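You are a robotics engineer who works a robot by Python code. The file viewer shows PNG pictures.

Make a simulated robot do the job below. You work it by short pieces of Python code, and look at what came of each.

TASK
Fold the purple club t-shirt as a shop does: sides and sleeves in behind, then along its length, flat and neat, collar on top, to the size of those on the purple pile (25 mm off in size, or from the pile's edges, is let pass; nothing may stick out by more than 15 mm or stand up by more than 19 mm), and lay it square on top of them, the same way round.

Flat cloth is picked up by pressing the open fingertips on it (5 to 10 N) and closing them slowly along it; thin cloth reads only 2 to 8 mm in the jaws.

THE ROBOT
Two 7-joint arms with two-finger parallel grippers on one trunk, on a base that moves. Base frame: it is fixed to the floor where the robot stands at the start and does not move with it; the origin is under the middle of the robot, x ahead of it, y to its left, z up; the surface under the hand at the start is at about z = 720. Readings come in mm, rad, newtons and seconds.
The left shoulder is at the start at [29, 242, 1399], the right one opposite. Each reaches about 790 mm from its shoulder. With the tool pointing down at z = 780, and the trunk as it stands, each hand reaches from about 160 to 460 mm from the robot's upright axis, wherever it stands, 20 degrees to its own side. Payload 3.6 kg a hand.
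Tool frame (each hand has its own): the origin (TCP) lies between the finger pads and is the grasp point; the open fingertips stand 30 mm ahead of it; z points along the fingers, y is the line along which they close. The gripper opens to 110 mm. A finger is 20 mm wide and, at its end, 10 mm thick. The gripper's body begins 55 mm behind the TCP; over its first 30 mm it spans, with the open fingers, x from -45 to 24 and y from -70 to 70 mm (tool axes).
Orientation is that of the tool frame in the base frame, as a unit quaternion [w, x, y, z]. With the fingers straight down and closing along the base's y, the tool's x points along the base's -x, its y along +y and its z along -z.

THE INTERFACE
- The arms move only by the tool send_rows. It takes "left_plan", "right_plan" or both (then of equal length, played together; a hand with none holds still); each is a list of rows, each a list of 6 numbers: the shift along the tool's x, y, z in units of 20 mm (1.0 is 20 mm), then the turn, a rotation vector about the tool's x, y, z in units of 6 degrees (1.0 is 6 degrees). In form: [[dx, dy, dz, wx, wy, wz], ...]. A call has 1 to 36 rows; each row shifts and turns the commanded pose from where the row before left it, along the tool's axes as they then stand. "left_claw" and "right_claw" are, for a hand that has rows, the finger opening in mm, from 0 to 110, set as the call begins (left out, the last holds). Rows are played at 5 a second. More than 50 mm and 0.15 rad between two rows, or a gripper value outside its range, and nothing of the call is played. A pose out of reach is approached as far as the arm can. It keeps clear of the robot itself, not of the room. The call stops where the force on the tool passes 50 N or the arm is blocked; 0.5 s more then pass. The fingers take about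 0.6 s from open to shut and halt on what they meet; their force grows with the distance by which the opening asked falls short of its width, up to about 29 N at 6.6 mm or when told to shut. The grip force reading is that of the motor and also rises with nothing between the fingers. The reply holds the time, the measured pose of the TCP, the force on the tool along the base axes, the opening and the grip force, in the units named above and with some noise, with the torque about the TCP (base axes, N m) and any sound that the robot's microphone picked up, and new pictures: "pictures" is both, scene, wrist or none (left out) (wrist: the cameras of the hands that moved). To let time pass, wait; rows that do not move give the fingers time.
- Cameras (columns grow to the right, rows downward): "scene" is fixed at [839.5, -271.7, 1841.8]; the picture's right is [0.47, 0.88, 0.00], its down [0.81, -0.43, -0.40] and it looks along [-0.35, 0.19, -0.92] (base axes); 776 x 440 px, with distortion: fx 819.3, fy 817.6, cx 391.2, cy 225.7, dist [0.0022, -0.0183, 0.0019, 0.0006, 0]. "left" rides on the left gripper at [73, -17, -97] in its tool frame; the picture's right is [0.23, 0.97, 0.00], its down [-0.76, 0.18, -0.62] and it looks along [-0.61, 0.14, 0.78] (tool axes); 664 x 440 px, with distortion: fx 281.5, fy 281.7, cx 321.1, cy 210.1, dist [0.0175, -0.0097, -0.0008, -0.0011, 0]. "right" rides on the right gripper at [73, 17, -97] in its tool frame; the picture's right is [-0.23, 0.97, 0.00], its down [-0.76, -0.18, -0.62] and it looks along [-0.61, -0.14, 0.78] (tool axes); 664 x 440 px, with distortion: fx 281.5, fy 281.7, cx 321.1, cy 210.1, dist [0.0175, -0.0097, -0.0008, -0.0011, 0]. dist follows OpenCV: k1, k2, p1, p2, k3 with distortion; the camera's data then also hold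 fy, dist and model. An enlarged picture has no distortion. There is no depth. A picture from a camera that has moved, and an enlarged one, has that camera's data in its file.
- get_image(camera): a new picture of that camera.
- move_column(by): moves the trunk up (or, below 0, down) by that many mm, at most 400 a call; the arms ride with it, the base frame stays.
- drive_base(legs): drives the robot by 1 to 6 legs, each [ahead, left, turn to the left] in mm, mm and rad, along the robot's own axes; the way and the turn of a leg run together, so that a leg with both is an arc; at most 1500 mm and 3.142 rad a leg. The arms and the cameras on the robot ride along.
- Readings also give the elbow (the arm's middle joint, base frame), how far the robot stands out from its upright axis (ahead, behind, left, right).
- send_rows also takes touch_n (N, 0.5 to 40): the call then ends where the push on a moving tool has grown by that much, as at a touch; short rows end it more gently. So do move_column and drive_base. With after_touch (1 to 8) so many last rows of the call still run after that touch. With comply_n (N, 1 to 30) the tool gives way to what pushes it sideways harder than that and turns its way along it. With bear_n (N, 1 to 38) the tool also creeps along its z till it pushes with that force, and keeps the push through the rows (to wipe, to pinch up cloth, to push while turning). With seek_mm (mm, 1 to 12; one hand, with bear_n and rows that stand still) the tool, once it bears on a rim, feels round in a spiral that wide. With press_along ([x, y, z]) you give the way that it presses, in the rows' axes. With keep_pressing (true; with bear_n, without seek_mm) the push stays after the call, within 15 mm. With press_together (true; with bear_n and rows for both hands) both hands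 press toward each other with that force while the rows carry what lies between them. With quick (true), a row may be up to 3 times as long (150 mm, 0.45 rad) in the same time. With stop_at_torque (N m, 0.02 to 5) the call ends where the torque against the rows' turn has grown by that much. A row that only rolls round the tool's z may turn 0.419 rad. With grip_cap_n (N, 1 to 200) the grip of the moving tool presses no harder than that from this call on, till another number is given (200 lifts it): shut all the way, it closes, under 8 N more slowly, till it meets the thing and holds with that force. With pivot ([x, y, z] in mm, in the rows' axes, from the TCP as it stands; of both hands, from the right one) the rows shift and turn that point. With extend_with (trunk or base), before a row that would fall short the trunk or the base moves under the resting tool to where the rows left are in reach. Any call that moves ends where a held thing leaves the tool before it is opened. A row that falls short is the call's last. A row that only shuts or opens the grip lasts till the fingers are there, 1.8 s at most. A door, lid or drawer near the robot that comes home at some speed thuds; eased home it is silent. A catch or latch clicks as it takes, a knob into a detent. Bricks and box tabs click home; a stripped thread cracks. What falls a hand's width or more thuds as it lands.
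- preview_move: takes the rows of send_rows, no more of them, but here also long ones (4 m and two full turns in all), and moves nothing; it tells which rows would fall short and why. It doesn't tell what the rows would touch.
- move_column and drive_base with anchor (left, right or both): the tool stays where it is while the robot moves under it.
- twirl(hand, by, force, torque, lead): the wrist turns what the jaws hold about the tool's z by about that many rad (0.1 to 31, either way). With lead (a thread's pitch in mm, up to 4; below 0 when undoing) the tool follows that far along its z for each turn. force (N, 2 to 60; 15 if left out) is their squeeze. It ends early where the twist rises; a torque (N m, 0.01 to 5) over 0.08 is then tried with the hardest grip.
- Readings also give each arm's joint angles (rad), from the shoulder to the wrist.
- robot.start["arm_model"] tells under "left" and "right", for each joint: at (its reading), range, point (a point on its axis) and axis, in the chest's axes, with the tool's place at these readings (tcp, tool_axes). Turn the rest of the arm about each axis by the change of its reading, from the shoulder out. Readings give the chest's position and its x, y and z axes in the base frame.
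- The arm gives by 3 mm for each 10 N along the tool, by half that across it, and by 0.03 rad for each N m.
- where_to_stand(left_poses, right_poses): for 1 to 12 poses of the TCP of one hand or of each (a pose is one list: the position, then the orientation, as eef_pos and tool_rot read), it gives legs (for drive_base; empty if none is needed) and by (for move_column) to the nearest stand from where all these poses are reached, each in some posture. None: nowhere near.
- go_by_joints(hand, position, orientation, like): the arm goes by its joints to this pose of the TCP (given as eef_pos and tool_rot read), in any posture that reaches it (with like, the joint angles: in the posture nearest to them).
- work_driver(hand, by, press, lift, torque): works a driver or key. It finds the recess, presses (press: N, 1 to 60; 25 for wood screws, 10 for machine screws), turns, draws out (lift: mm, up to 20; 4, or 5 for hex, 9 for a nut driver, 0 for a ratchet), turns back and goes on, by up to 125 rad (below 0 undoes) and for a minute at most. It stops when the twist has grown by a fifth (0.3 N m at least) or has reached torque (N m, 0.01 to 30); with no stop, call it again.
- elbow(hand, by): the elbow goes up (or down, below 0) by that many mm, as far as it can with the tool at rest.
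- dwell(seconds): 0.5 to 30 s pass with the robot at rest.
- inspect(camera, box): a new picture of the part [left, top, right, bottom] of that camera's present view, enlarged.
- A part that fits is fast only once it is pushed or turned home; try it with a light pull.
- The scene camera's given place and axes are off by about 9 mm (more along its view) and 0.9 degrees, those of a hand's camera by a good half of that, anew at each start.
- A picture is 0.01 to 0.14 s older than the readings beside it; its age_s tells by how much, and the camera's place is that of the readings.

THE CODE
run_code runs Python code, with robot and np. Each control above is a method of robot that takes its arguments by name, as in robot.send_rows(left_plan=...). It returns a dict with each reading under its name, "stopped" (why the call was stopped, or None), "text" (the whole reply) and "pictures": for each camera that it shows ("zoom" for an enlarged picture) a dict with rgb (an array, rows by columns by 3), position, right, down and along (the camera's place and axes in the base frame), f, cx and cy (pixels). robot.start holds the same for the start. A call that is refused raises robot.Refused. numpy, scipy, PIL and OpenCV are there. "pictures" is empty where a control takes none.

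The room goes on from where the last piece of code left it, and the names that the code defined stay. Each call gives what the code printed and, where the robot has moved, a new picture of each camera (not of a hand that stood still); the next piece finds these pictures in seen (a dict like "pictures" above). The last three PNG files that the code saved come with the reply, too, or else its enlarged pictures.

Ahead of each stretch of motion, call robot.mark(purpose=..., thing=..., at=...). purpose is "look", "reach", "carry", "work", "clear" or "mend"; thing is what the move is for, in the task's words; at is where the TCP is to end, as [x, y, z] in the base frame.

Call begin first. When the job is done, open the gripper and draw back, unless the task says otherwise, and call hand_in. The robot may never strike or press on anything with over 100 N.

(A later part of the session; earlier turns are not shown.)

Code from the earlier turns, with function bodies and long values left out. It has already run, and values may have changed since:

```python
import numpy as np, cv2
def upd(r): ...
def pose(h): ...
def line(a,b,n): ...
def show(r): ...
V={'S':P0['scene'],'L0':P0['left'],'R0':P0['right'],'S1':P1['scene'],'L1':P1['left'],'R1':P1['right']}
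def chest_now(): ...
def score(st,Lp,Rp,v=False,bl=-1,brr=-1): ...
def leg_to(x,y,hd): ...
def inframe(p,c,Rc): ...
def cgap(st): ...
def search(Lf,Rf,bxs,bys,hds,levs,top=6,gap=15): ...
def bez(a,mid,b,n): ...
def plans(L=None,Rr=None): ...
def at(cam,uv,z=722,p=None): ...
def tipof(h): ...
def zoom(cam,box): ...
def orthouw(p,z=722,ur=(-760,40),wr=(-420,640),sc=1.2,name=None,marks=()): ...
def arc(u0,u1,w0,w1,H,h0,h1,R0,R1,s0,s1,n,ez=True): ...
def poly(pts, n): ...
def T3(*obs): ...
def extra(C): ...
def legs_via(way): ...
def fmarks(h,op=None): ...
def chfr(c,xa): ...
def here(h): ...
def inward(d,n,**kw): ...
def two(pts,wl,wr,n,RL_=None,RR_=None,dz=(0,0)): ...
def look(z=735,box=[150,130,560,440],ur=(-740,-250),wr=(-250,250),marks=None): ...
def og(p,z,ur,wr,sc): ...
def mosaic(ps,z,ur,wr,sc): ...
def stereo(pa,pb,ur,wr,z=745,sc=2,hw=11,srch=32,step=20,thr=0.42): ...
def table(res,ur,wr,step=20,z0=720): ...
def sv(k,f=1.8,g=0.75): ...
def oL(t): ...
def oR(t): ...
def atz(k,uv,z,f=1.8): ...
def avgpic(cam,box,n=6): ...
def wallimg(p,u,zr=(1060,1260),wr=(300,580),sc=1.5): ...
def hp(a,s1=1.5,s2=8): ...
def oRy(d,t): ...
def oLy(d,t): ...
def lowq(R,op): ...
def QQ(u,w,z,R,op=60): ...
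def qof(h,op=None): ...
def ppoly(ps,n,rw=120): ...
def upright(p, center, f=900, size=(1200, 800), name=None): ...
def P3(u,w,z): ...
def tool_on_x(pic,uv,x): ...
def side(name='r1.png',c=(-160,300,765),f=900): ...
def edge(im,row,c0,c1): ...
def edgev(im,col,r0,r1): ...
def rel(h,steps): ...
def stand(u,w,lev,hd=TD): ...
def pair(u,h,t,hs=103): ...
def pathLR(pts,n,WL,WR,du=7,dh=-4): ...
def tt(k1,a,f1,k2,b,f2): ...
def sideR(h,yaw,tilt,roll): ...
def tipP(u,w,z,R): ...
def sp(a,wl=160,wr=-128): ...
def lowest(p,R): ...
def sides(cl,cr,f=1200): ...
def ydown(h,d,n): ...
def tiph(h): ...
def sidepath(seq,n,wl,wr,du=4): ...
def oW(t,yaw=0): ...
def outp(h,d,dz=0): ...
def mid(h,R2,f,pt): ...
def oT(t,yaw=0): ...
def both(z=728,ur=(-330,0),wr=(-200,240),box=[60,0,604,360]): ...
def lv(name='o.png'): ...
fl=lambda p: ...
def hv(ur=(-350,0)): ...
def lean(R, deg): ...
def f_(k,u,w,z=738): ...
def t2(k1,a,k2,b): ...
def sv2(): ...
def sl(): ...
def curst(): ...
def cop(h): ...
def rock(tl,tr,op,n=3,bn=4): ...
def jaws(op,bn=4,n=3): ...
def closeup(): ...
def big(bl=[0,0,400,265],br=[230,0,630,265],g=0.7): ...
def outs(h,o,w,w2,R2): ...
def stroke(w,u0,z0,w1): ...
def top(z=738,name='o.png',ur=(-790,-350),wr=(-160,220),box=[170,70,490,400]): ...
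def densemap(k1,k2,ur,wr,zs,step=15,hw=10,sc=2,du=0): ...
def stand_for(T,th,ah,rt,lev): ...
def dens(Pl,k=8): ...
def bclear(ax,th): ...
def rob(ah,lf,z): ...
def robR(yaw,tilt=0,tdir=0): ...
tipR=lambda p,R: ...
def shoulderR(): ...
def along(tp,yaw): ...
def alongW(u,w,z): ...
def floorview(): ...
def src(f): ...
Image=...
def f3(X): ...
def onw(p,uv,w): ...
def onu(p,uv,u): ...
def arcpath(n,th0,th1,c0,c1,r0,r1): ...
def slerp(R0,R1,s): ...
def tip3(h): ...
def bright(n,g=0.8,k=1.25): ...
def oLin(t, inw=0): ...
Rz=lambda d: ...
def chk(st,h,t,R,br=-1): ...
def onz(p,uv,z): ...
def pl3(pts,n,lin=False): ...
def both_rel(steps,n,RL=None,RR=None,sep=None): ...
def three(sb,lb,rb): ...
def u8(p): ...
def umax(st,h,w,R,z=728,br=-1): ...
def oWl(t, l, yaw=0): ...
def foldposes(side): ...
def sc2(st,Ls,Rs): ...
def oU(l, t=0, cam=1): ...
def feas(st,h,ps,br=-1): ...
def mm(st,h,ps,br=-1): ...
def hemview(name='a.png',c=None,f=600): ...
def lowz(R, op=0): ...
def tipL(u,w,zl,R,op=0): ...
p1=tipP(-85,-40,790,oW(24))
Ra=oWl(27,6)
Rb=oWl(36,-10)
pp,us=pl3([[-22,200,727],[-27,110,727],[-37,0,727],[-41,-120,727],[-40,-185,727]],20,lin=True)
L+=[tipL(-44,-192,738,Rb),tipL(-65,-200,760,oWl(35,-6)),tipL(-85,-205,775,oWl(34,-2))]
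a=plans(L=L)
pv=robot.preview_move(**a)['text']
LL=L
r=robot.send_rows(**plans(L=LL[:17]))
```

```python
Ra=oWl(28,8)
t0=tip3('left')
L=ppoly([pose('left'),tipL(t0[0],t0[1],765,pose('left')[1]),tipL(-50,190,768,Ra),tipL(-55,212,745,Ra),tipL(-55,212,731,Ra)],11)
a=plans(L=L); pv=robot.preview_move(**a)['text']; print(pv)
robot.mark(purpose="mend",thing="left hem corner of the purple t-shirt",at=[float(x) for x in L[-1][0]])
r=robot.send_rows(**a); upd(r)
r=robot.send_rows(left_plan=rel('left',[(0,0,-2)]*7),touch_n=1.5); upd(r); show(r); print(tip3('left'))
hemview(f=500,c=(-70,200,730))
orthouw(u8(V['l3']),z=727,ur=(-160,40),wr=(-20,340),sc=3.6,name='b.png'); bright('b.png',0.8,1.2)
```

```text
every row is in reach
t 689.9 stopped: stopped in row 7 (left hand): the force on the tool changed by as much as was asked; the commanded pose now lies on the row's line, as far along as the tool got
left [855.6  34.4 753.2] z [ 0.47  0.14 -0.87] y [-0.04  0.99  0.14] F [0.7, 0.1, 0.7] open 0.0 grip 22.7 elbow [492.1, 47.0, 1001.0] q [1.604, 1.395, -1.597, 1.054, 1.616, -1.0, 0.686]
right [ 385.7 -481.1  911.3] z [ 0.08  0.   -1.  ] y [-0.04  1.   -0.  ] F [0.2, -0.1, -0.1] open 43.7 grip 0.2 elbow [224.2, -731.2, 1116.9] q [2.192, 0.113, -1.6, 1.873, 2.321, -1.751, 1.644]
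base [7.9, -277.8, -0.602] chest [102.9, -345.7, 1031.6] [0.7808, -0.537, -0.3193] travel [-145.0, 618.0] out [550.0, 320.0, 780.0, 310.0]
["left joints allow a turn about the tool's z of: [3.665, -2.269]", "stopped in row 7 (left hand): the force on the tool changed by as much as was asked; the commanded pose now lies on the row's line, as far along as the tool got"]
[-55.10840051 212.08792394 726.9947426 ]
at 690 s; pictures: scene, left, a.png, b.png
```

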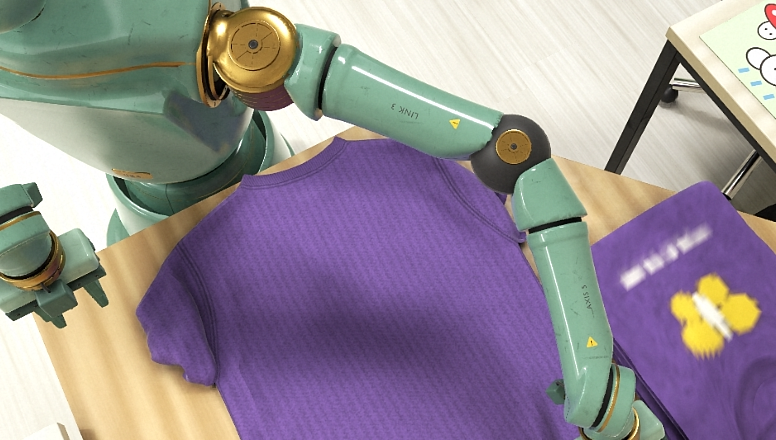

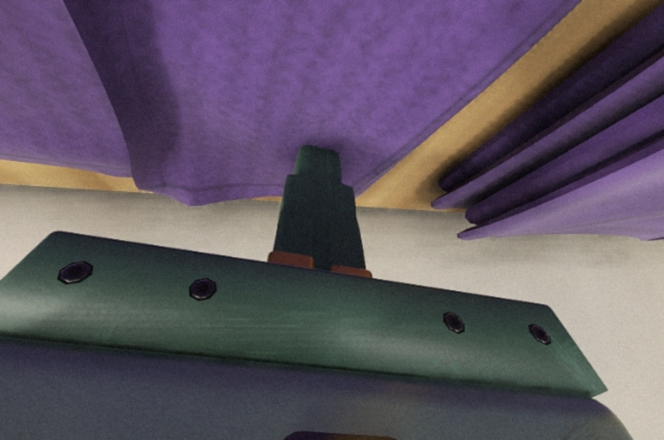

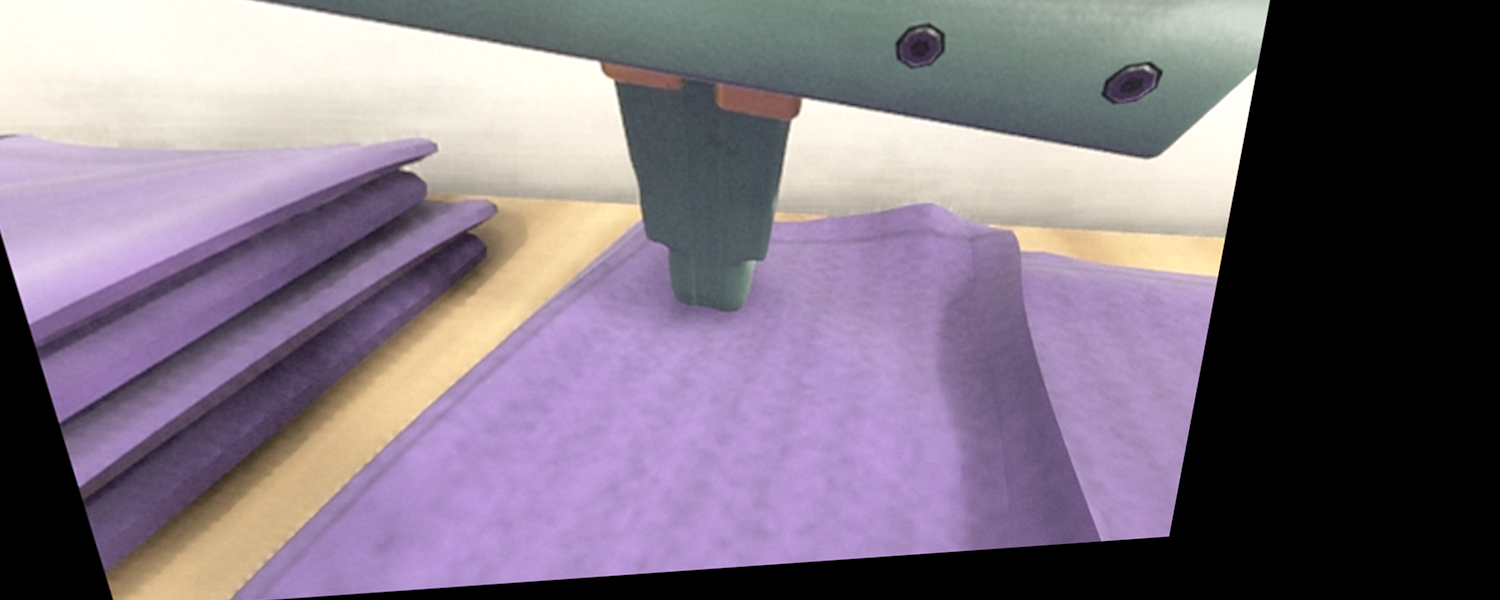

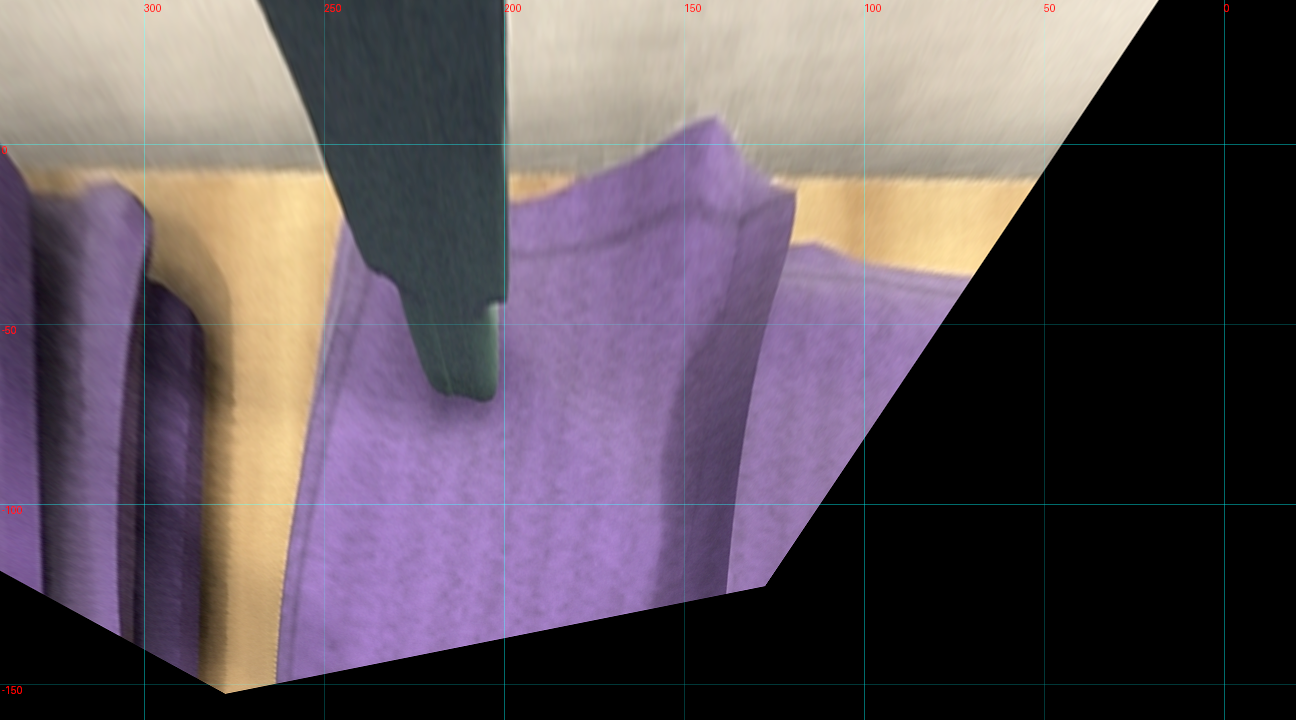

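```python
r=robot.send_rows(left_plan=rel('left',[(0,2,1.2),(0,5,0),(0,5,0),(0,5,0),(0,5,0),(0,0,0)])); upd(r); show(r); print(tip3('left'))
hemview(f=500,c=(-70,200,730))
orthouw(u8(V['l3']),z=727,ur=(-160,40),wr=(-20,340),sc=3.6,name='b.png'); bright('b.png',0.8,1.2)
```

```text
t 691.5 stopped: None
left [854.6  56.7 754.2] z [ 0.47  0.14 -0.87] y [-0.04  0.99  0.14] F [0.7, -0.2, 0.1] open 0.0 grip 22.1 elbow [488.0, 50.0, 1001.2] q [1.587, 1.41, -1.587, 1.005, 1.665, -0.977, 0.597]
right [ 385.8 -481.   911.3] z [ 0.08  0.   -1.  ] y [-0.04  1.   -0.  ] F [0.1, -0.2, -0.1] open 43.7 grip 0.1 elbow [224.2, -731.2, 1116.9] q [2.194, 0.113, -1.6, 1.873, 2.321, -1.751, 1.644]
base [7.9, -277.8, -0.602] chest [103.1, -345.7, 1031.6] [0.7808, -0.537, -0.3195] travel [-145.0, 618.0] out [540.0, 320.0, 800.0, 310.0]
["left joints allow a turn about the tool's z of: [3.491, -2.269]"]
[-55.15421634 234.41028719 727.9947426 ]
at 692 s; pictures: scene, left, a.png, b.png
```

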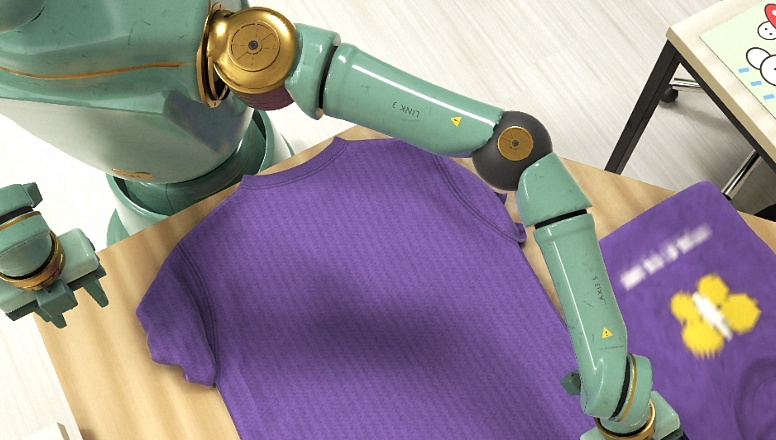

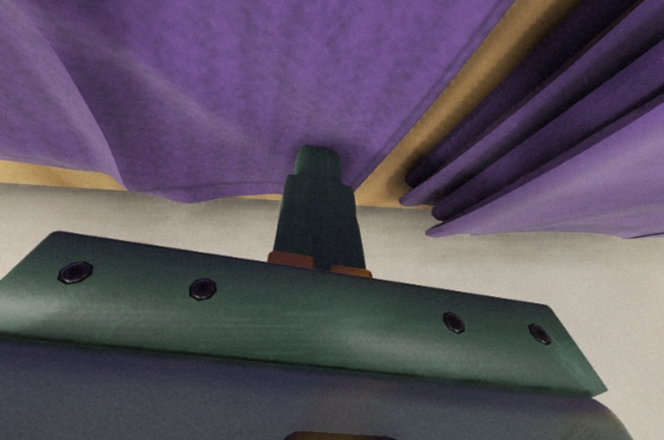

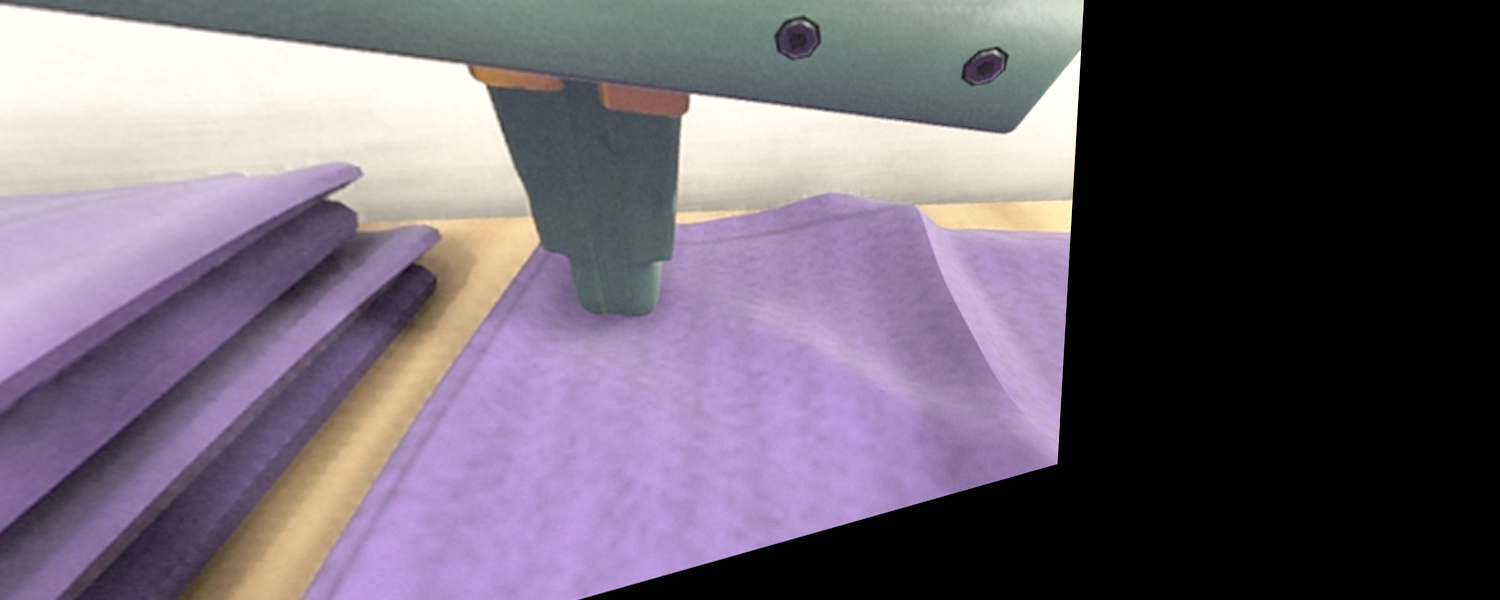

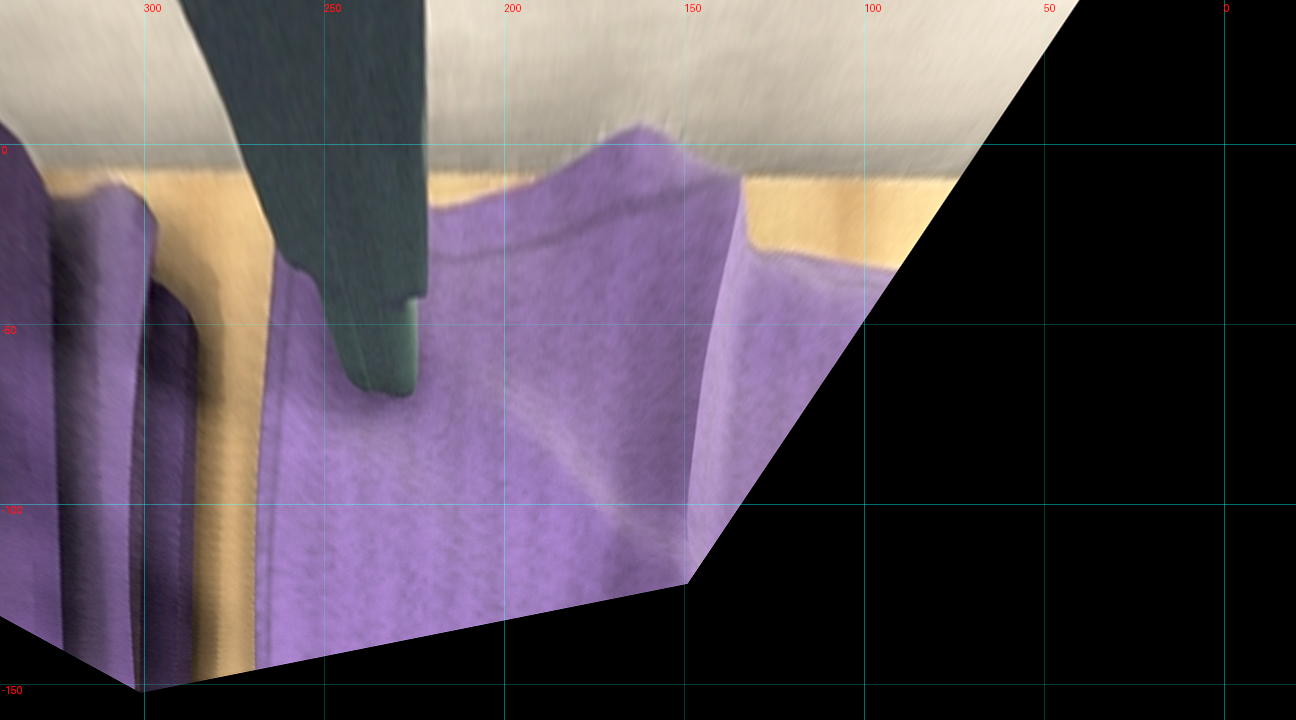

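```python
r=robot.send_rows(left_plan=rel('left',[(0,4.5,0),(0,4.5,0),(0,0,0),(0,0,10),(0,-3,15),(-10,-20,20),(-15,-35,15),(-10,-35,5)])); upd(r); show(r); print(tip3('left'))
hemview(f=500,c=(-70,150,730))
orthouw(u8(V['l3']),z=727,ur=(-200,40),wr=(-20,340),sc=3.2,name='b.png'); bright('b.png',0.8,1.2)
```

```text
t 693.6 stopped: None
left [823.7 -28.9 819. ] z [ 0.47  0.14 -0.87] y [-0.04  0.99  0.14] F [0.6, 0.0, -0.1] open 0.0 grip 22.8 elbow [474.0, 67.1, 1016.8] q [1.684, 1.489, -1.47, 1.429, 1.534, -1.34, 1.042]
right [ 385.8 -480.8  911.3] z [ 0.08  0.   -1.  ] y [-0.04  1.   -0.  ] F [0.3, -0.4, 0.0] open 43.7 grip 0.1 elbow [224.0, -729.8, 1116.8] q [2.194, 0.113, -1.6, 1.871, 2.323, -1.751, 1.644]
base [7.9, -277.8, -0.602] chest [103.1, -345.6, 1031.6] [0.7809, -0.5369, -0.3194] travel [-145.0, 618.0] out [560.0, 320.0, 710.0, 310.0]
["left joints allow a turn about the tool's z of: [4.014, -1.92]"]
[-89.68898401 150.22402663 792.79470846]
at 694 s; pictures: scene, left, a.png, b.png
```

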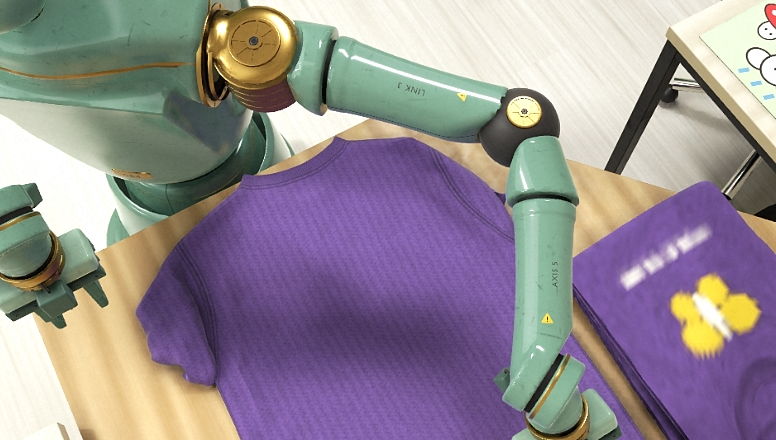

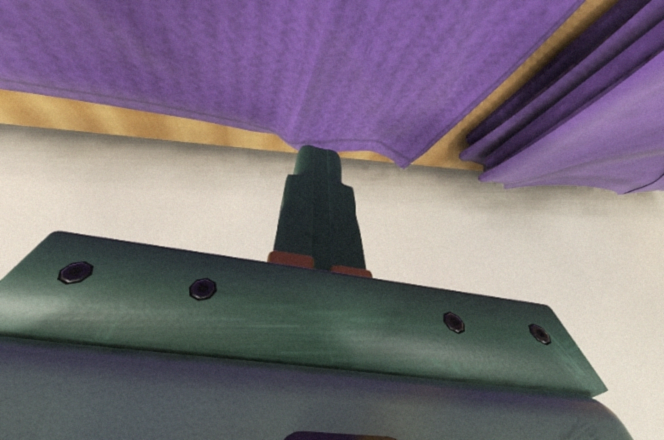

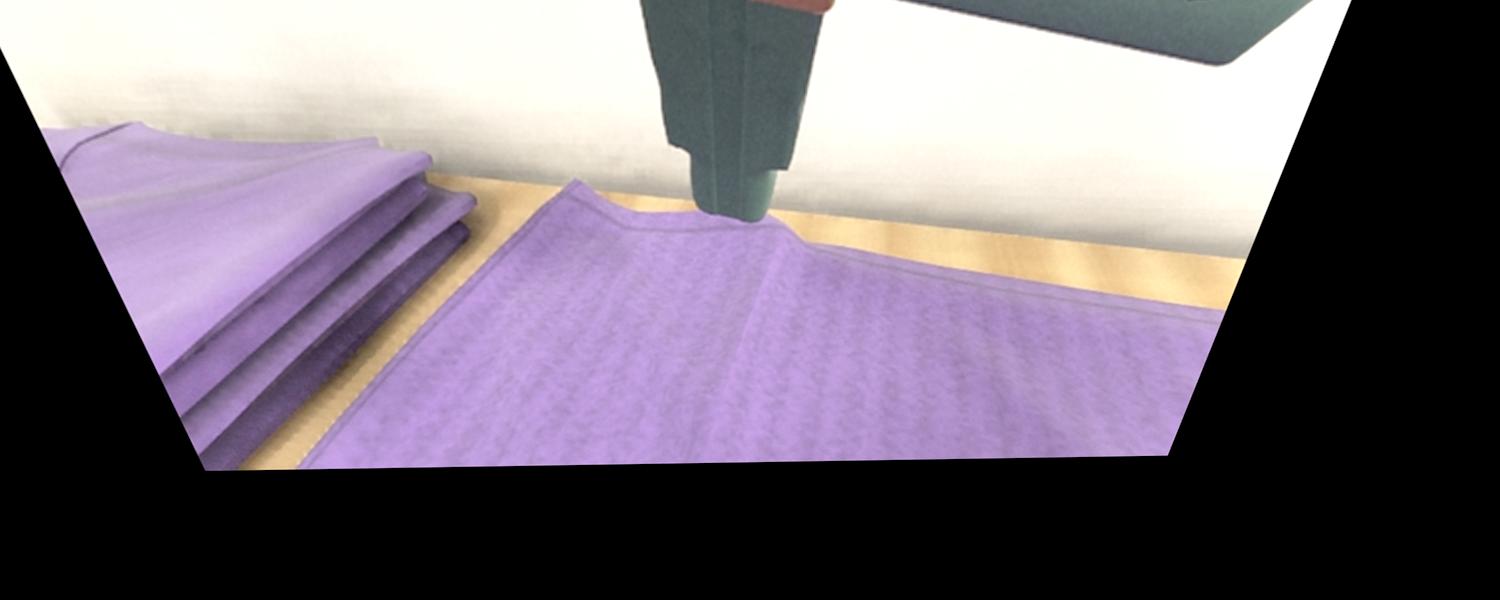

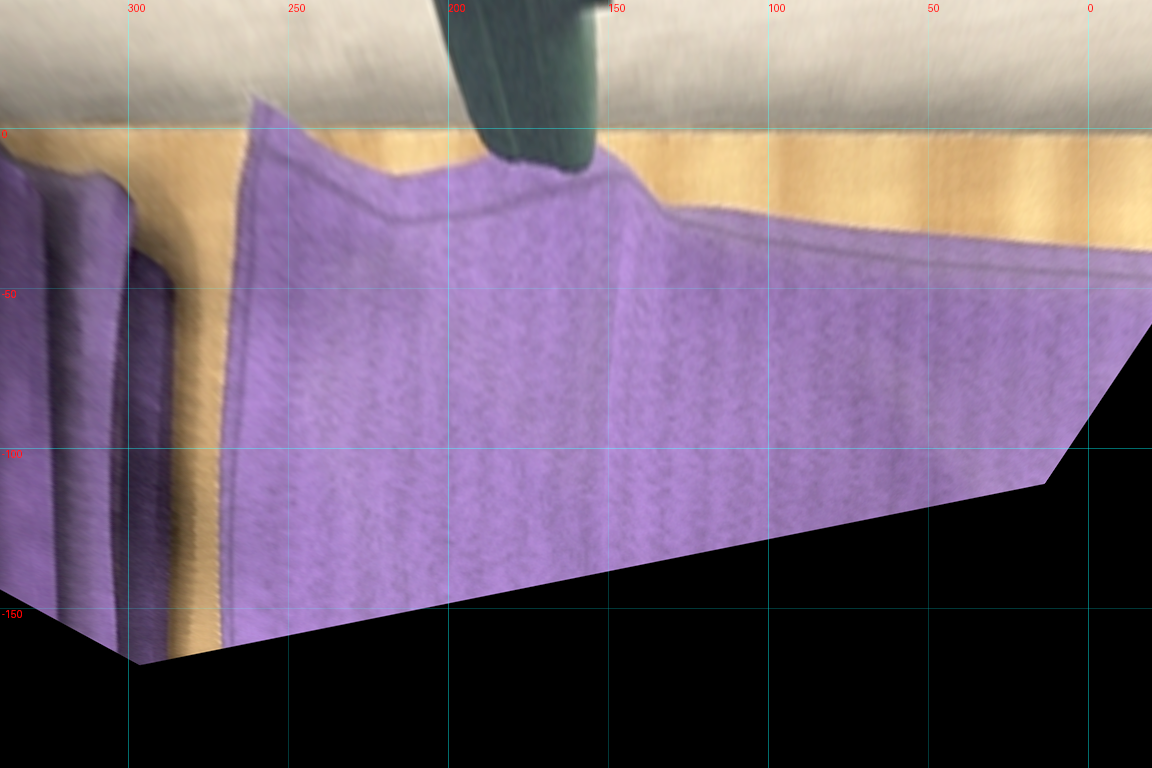

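```python
print(tt('s',(523,430),2,'r2',(238,98),1.6))
print(tt('s',(598,652),2,'r2',(260,410),1.6))
print(tt('s',(892,762),2,'r2',(478,566),1.6))
pr=avgpic('right',[250,0,664,300],3); V['r3']=pr
orthouw(u8(pr),z=726,ur=(-640,-20),wr=(-340,20),sc=1.6,name='a.png'); bright('a.png',0.8,1.2)
ps=avgpic('scene',[100,100,560,440],3); V['s2']=ps
orthouw(u8(ps),z=726,ur=(-760,-250),wr=(-340,340),sc=1.8,name='b.png'); bright('b.png',0.8,1.2)
```

```text
([-591.2, -251.2, 738.8], [[2.3, -2.2], [-4.6, 3.1]])
([-516.2, -257.3, 739.4], [[3.8, -3.1], [-5.8, 2.8]])
([-445.0, -196.1, 734.8], [[3.3, -3.6], [-5.3, 2.4]])
at 694 s; pictures: a.png, b.png
```

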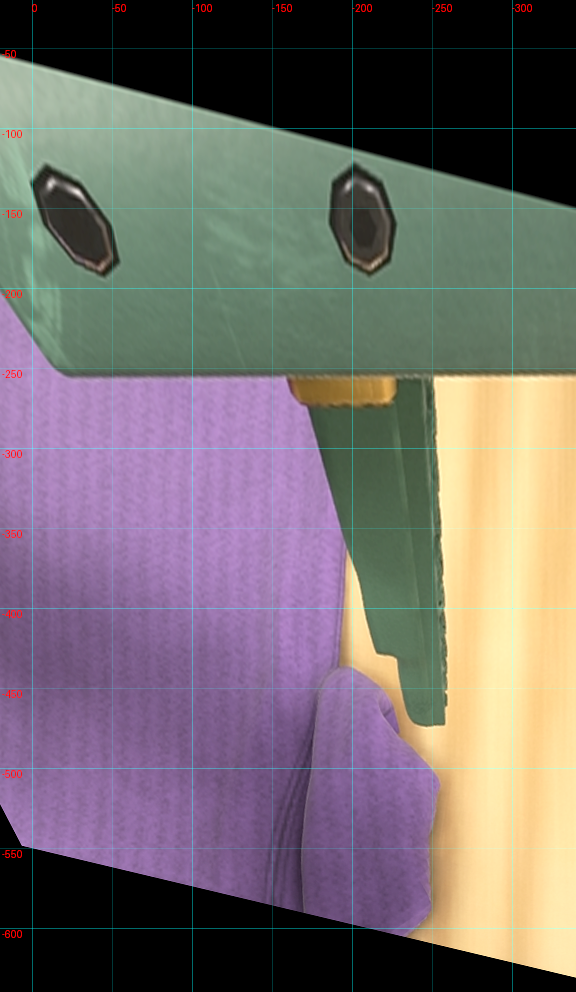

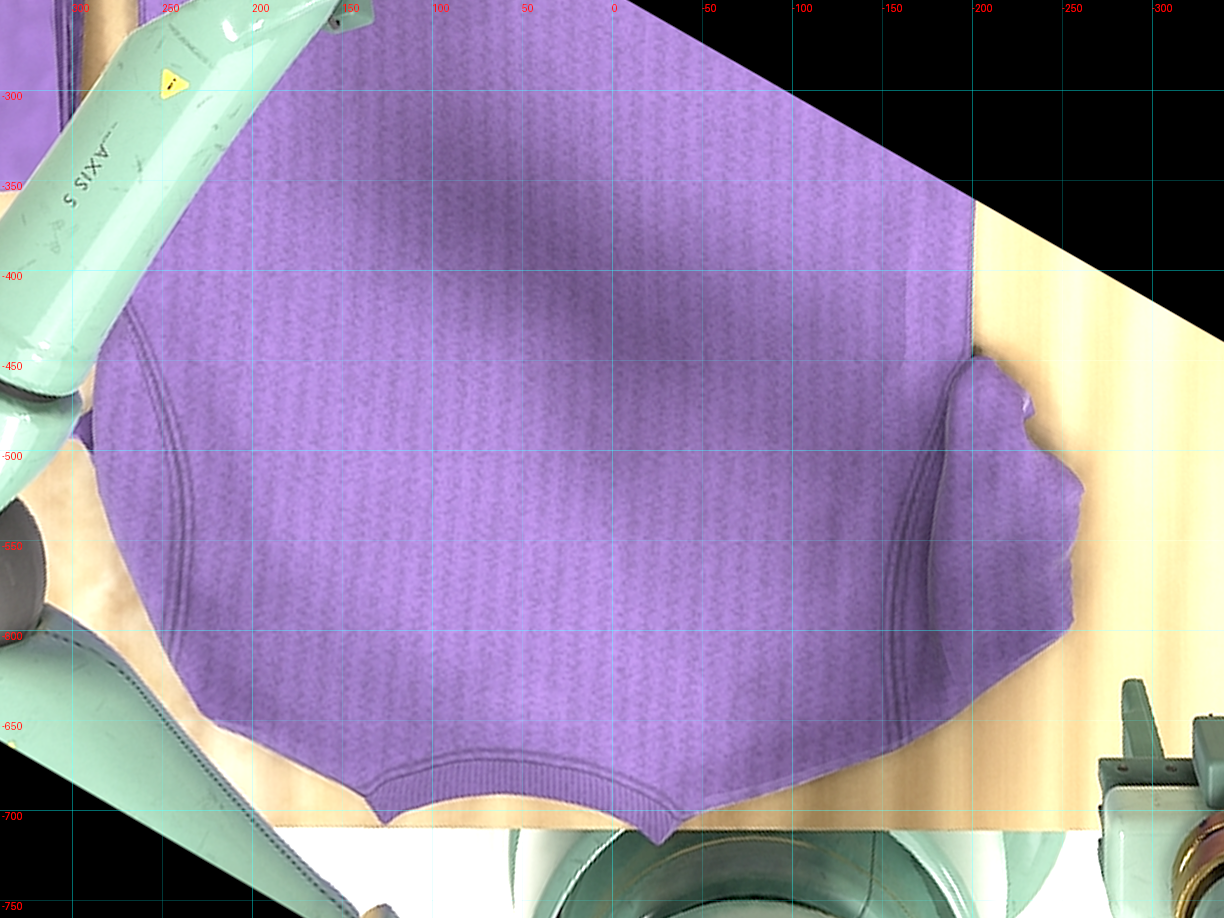

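```python
def arc(w0,w1,z0,z1,H,s):
    th=np.pi*s
    return (w0+w1)/2-(w1-w0)/2*np.cos(th), z0+(z1-z0)*s+H*np.sin(th)
def rfold(s):
    wl,zl=arc(-195,-27,730,744,68,s); wr,zr=arc(-240,54,728,748,105,s)
    return tipP(-65-2*s,wl,zl,oWl(34-6*s,-25*s)), tipP(-580-5*s,wr,zr,oWl(10*s,18*s))
ss=np.linspace(0,1,9)
for st_ in [(-928,-70,-369,-34.5),(-925,0,-369,-30),(-925,40,-369,-34.5),(-925,40,-369,-28),(-925,70,-369,-34.5)]:
    st=stand(*st_); print(st_); print(' L',feas(st,'left',[rfold(s)[0] for s in ss])); print(' R',feas(st,'right',[rfold(s)[1] for s in ss]))
```

```text
(-928, -70, -369, -34.5)
 L 0.62 0.82 0.92 1.03 1.16 1.14 1.05 0.41 0.75
 R 0.40 0.39 0.33 0.21 0.07   -    -    -    - 
(-925, 0, -369, -30)
 L   -  0.58 0.82 0.96 1.06 1.05 1.03 0.87 0.72
 R 0.68 0.70 0.64 0.51 0.38 0.23 0.10 0.03 0.04
(-925, 40, -369, -34.5)
 L   -  0.48 0.85 1.00 1.05 1.04 1.02 0.85 0.78
 R 0.68 0.70 0.65 0.53 0.40 0.27 0.15 0.08 0.09
(-925, 40, -369, -28)
 L   -    -    -  0.71 0.89 1.02 0.94 0.92 0.77
 R 0.77 0.82 0.72 0.68 0.53 0.40 0.26 0.19 0.20
(-925, 70, -369, -34.5)
 L   -    -  0.68 0.88 1.04 1.04 1.03 0.88 0.74
 R 0.76 0.78 0.71 0.62 0.48 0.36 0.24 0.17 0.18
at 694 s; pictures: none, as the robot has not moved
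```

```python
RLp=oWl(34,0); RRp=oWl(0,0)
pL=tipL(-62,-191,748,RLp,42); pR=tipL(-576,-240,765,RRp,52)
L=ppoly([pose('left'),tipP(-75,-150,790,RLp),pL],12); Rt=line(pose('right'),pR,12)
a=plans(L=L,Rr=Rt); pv=robot.preview_move(**a)['text']; print(pv,np.linalg.norm(np.array(a['left_plan'])[:,:3],axis=1).max())
if pv.startswith('every'):
    robot.mark(purpose="reach",thing="right side and sleeve of the purple t-shirt",at=[float(x) for x in pL[0]])
    r=robot.send_rows(**a,left_claw=42,right_claw=52); upd(r); show(r); print(tip3('left'),tip3('right'))
    pl=avgpic('left',[100,0,560,280],3); V['l3']=pl
    orthouw(u8(pl),z=726,ur=(-170,20),wr=(-290,-70),sc=4,name='a.png'); bright('a.png',0.8,1.2)
    pr=avgpic('right',[100,0,560,280],3); V['r3']=pr
    orthouw(u8(pr),z=735,ur=(-660,-460),wr=(-330,-130),sc=4,name='b.png'); bright('b.png',0.8,1.2)
```

```text
every row is in reach 1.8293529884010684
t 696.4 stopped: None
left [ 861.7 -364.7  777.7] z [ 0.56  0.02 -0.83] y [-0.04  1.   -0.  ] F [0.6, 0.1, 0.1] open 42.6 grip 0.1 elbow [564.9, -154.1, 980.0] q [1.717, 0.698, -1.539, 1.038, 1.335, -1.337, 1.518]
right [ 369.2 -435.1  795. ] z [ 0.01 -0.   -1.  ] y [-0.04  1.   -0.  ] F [0.3, 0.2, 0.1] open 51.7 grip 0.1 elbow [260.1, -696.1, 1048.0] q [1.988, -0.044, -1.77, 1.859, 2.075, -1.613, 1.73]
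base [7.9, -277.8, -0.602] chest [103.3, -346.0, 1030.8] [0.7805, -0.5367, -0.3206] travel [-145.0, 618.0] out [790.0, 320.0, 480.0, 300.0]
["left joints allow a turn about the tool's z of: [4.538, -1.571]", "right joints allow a turn about the tool's z of: [1.92, -5.236]"]
[ -63.51907816 -190.65814343  752.77789653] [-575.04073901 -239.95291593  765.0011995 ]
at 696 s; pictures: scene, right, left, a.png, b.png
```

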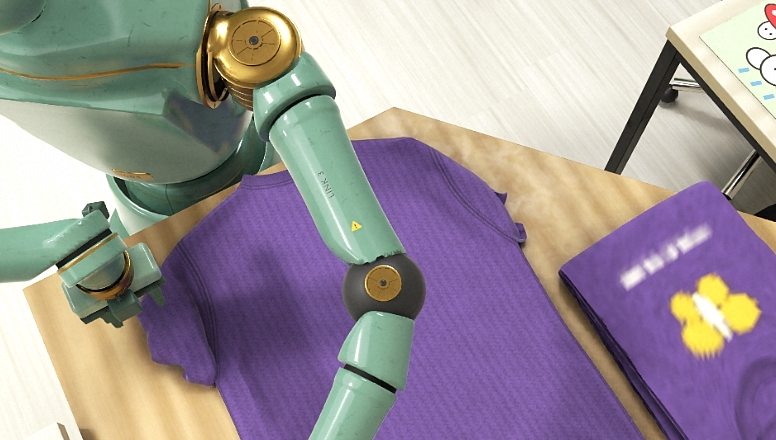

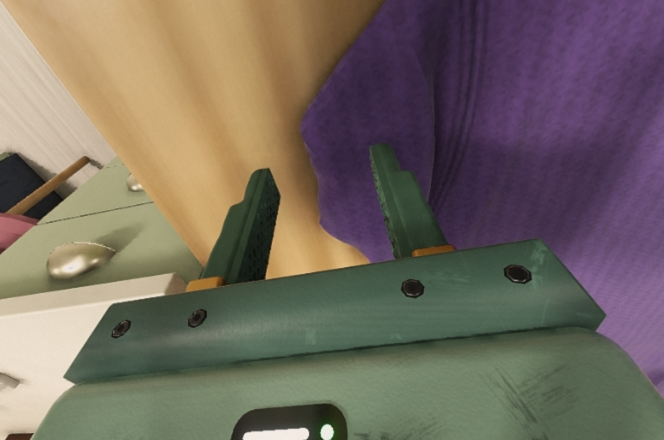

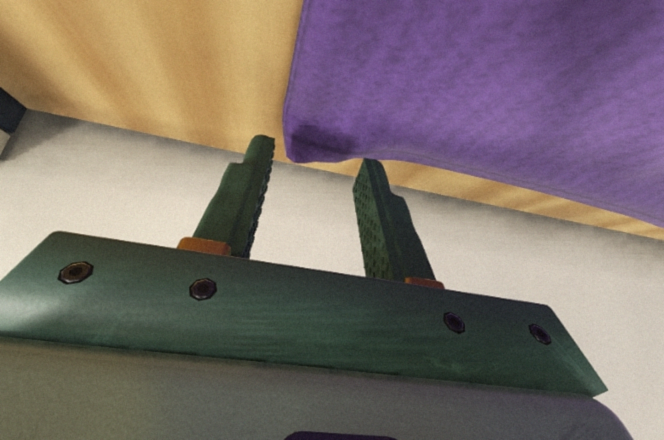

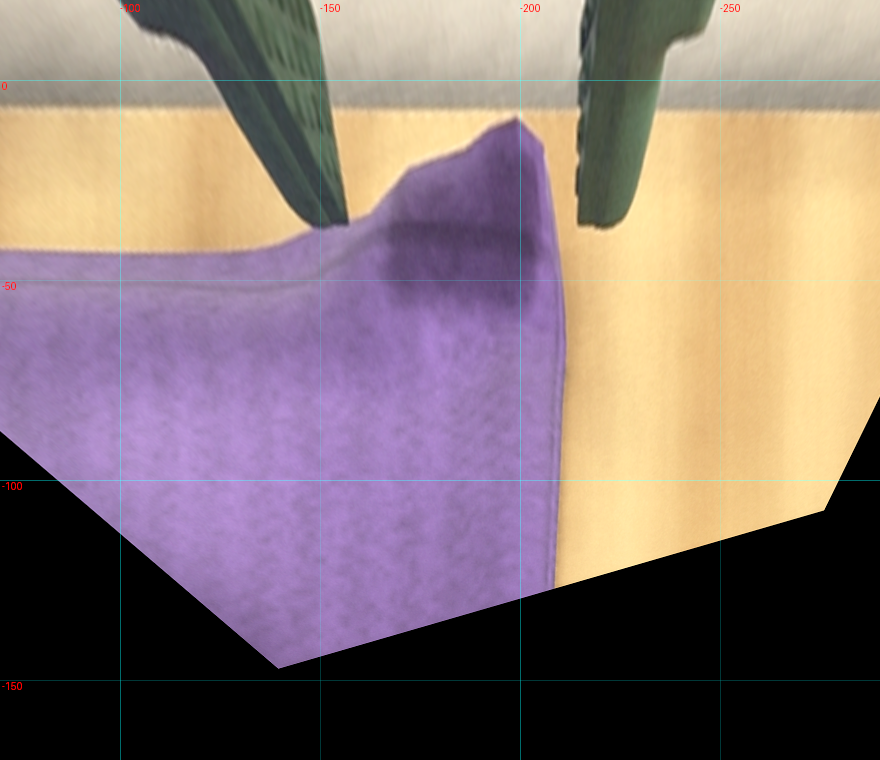

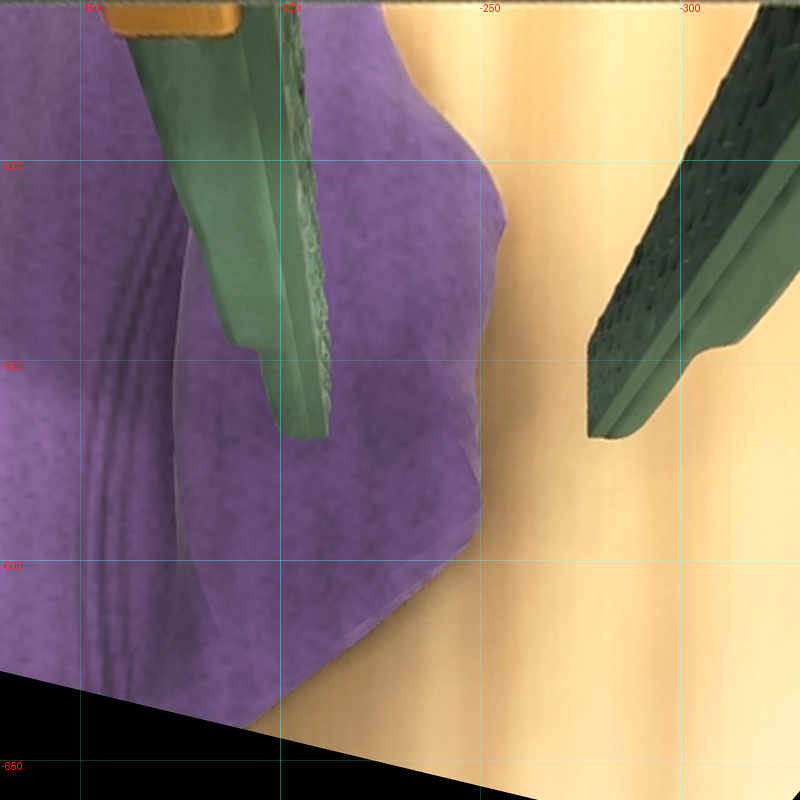

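```python
pL=tipL(-57,-196,723.5,RLp,42); pR=tipL(-576,-238,728,RRp,52)
L=line(pose('left'),pL,6)+[pL]; Rt=line(pose('right'),pR,6)+[pR]
a=plans(L=L,Rr=Rt); pv=robot.preview_move(**a)['text']; print(pv)
if pv.startswith('every'):
    robot.mark(purpose="reach",thing="right side and sleeve of the purple t-shirt",at=[float(x) for x in pL[0]])
    r=robot.send_rows(**a,touch_n=5); upd(r); show(r); print(tip3('left'),tip3('right'))
    r=robot.send_rows(left_plan=[[0]*6]*7,right_plan=[[0]*6]*7,left_claw=0,right_claw=0,grip_cap_n=25); upd(r); show(r)
```

```text
every row is in reach
t 698.3 stopped: None
left [ 868.7 -370.2  754.3] z [ 0.56  0.03 -0.83] y [-0.05  1.    0.  ] F [0.3, 0.0, 0.1] open 42.6 grip 0.1 elbow [562.9, -172.9, 968.1] q [1.677, 0.635, -1.538, 0.922, 1.306, -1.265, 1.475]
right [ 367.  -433.5  757.9] z [-0.  0. -1.] y [-0.04  1.    0.  ] F [0.2, 0.0, 0.3] open 51.7 grip 0.1 elbow [262.2, -693.9, 1018.0] q [1.894, -0.052, -1.815, 1.834, 1.977, -1.592, 1.723]
base [7.9, -277.8, -0.602] chest [103.1, -345.8, 1031.4] [0.7807, -0.5369, -0.3199] travel [-145.0, 618.0] out [800.0, 320.0, 460.0, 300.0]
["left joints allow a turn about the tool's z of: [4.363, -1.571]", "right joints allow a turn about the tool's z of: [1.92, -5.236]"]
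[ -56.75960391 -196.26784865  729.37840166] [-577.46609319 -238.07359212  727.90011995]
t 701.4 stopped: None
left [ 868.5 -370.4  754.5] z [ 0.56  0.03 -0.83] y [-0.04  1.    0.  ] F [0.6, -0.1, 0.0] open 0.0 grip 22.2 elbow [562.9, -172.9, 968.1] q [1.676, 0.634, -1.538, 0.925, 1.297, -1.269, 1.482]
right [ 367.8 -433.5  757.8] z [-0.01  0.   -1.  ] y [-0.04  1.    0.  ] F [0.0, 0.2, 0.7] open 3.4 grip 29.1 elbow [262.1, -694.1, 1016.9] q [1.892, -0.052, -1.815, 1.827, 1.983, -1.592, 1.716]
base [7.9, -277.8, -0.602] chest [103.1, -345.6, 1031.4] [0.7807, -0.5369, -0.3198] travel [-145.0, 618.0] out [780.0, 320.0, 460.0, 300.0]
["left joints allow a turn about the tool's z of: [4.363, -1.571]", "right joints allow a turn about the tool's z of: [1.92, -5.236]"]
at 701 s; pictures: scene, right, left
```

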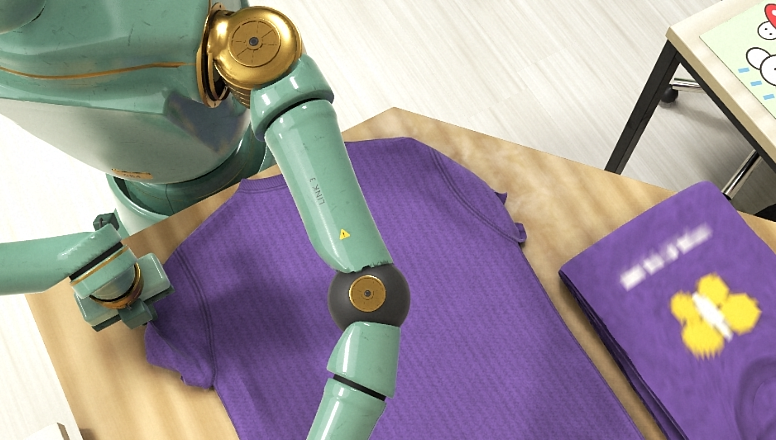

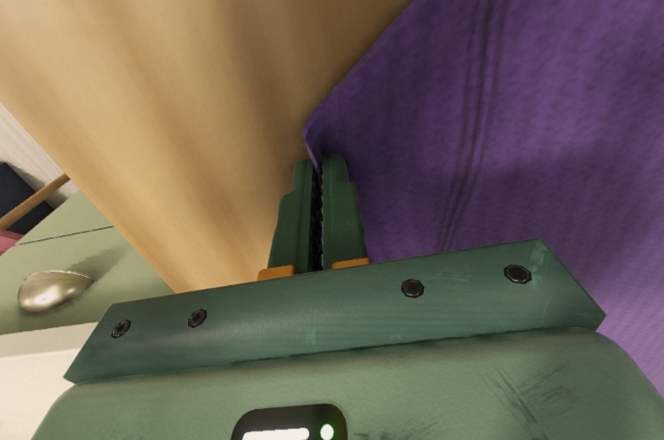

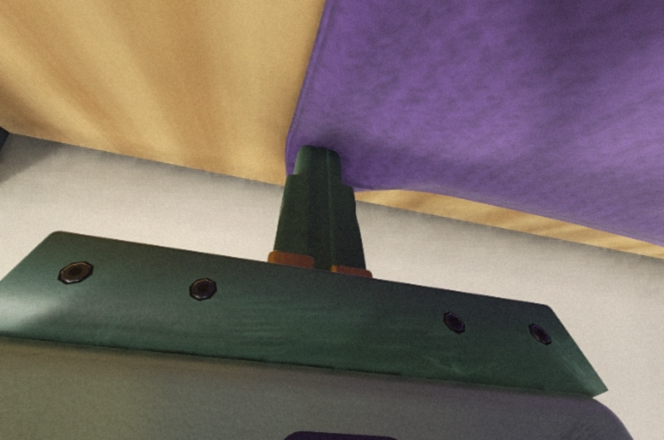

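```python
robot.mark(purpose="mend",thing="right hem corner of the purple t-shirt",at=[float(x) for x in pose('left')[0]])
r=robot.send_rows(left_plan=rel('left',[(0,0,9)])); upd(r)
r=robot.send_rows(left_plan=rel('left',[(0,0,0),(0,0,0),(0,0,-3)]),left_claw=42); upd(r)
r=robot.send_rows(left_plan=rel('left',[(0,0,-2)]*8),touch_n=3); upd(r); show(r); print(tip3('left'))
pl=avgpic('left',[180,60,480,260],3); V['l3']=pl
Image.fromarray(u8(pl)['rgb']).save('a.png'); bright('a.png',0.8,1.2)
```

```text
t 705.1 stopped: stopped in row 7 (left hand): the force on the tool changed by as much as was asked; the commanded pose now lies on the row's line, as far along as the tool got
left [ 868.2 -370.3  751.5] z [ 0.56  0.03 -0.83] y [-0.05  1.    0.  ] F [0.7, -0.2, 0.8] open 41.9 grip 0.0 elbow [562.0, -173.0, 965.1] q [1.667, 0.632, -1.529, 0.918, 1.288, -1.267, 1.478]
right [ 367.7 -433.6  757.8] z [-0.01  0.   -1.  ] y [-0.04  1.    0.  ] F [-0.1, 0.3, 0.4] open 3.4 grip 29.5 elbow [262.1, -694.1, 1016.9] q [1.892, -0.052, -1.815, 1.827, 1.983, -1.592, 1.716]
base [7.9, -277.8, -0.602] chest [102.9, -345.7, 1031.4] [0.7807, -0.5369, -0.3198] travel [-145.0, 618.0] out [800.0, 320.0, 460.0, 300.0]
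["left joints allow a turn about the tool's z of: [4.363, -1.571]", "stopped in row 7 (left hand): the force on the tool changed by as much as was asked; the commanded pose now lies on the row's line, as far along as the tool got"]
[ -57.19904929 -196.24986644  726.62212395]
at 705 s; pictures: scene, left, a.png
```

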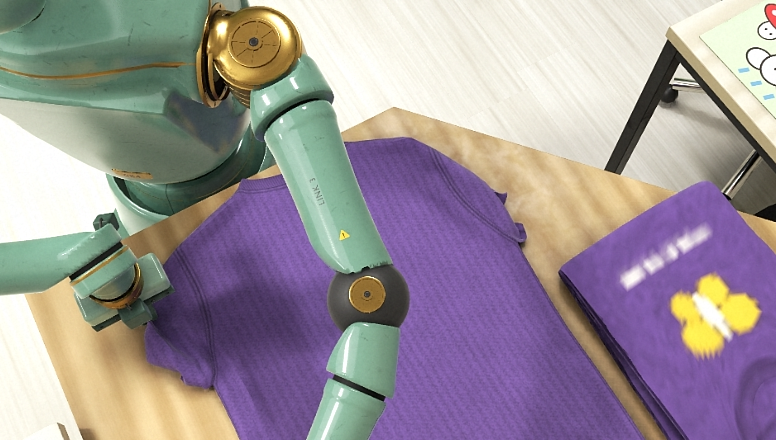

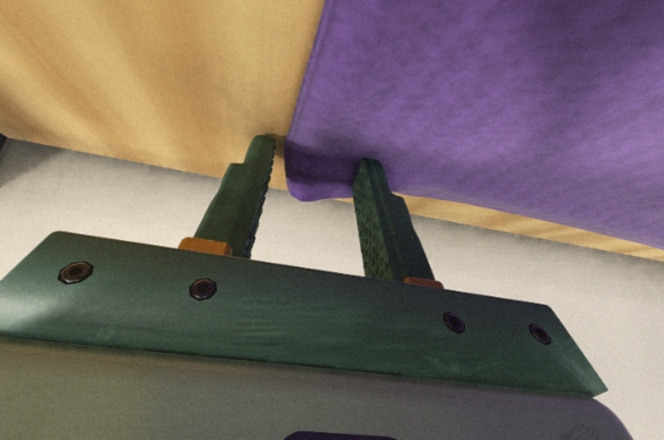

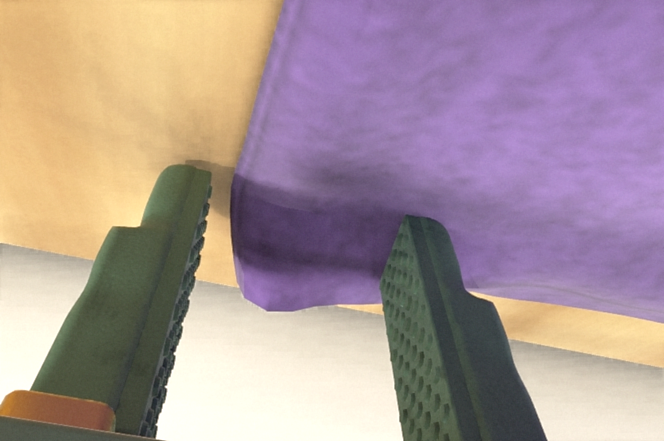

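```python
r=robot.send_rows(left_plan=[[0]*6]*8,left_claw=0,grip_cap_n=25,bear_n=5); upd(r); show(r); print(tip3('left'))
pl=avgpic('left',[180,60,480,260],3); V['l3']=pl
Image.fromarray(u8(pl)['rgb']).save('a.png'); bright('a.png',0.8,1.2)
```

```text
t 708.1 stopped: None
left [ 870.  -370.7  751.2] z [ 0.56  0.03 -0.83] y [-0.05  1.    0.01] F [-0.5, 1.2, 5.6] open 3.7 grip 25.7 elbow [561.9, -177.0, 965.0] q [1.665, 0.62, -1.525, 0.895, 1.288, -1.262, 1.464]
right [ 367.4 -433.4  757.9] z [-0.01  0.   -1.  ] y [-0.04  1.    0.  ] F [0.2, 0.0, 0.3] open 3.4 grip 28.8 elbow [262.1, -694.1, 1016.9] q [1.892, -0.052, -1.815, 1.827, 1.981, -1.592, 1.716]
base [7.9, -277.8, -0.602] chest [102.8, -345.8, 1031.6] [0.7809, -0.5369, -0.3192] travel [-145.0, 618.0] out [790.0, 320.0, 460.0, 300.0]
["left joints allow a turn about the tool's z of: [4.363, -1.571]"]
[ -55.3693809  -196.67039778  726.35525939]
at 708 s; pictures: scene, left, a.png
```

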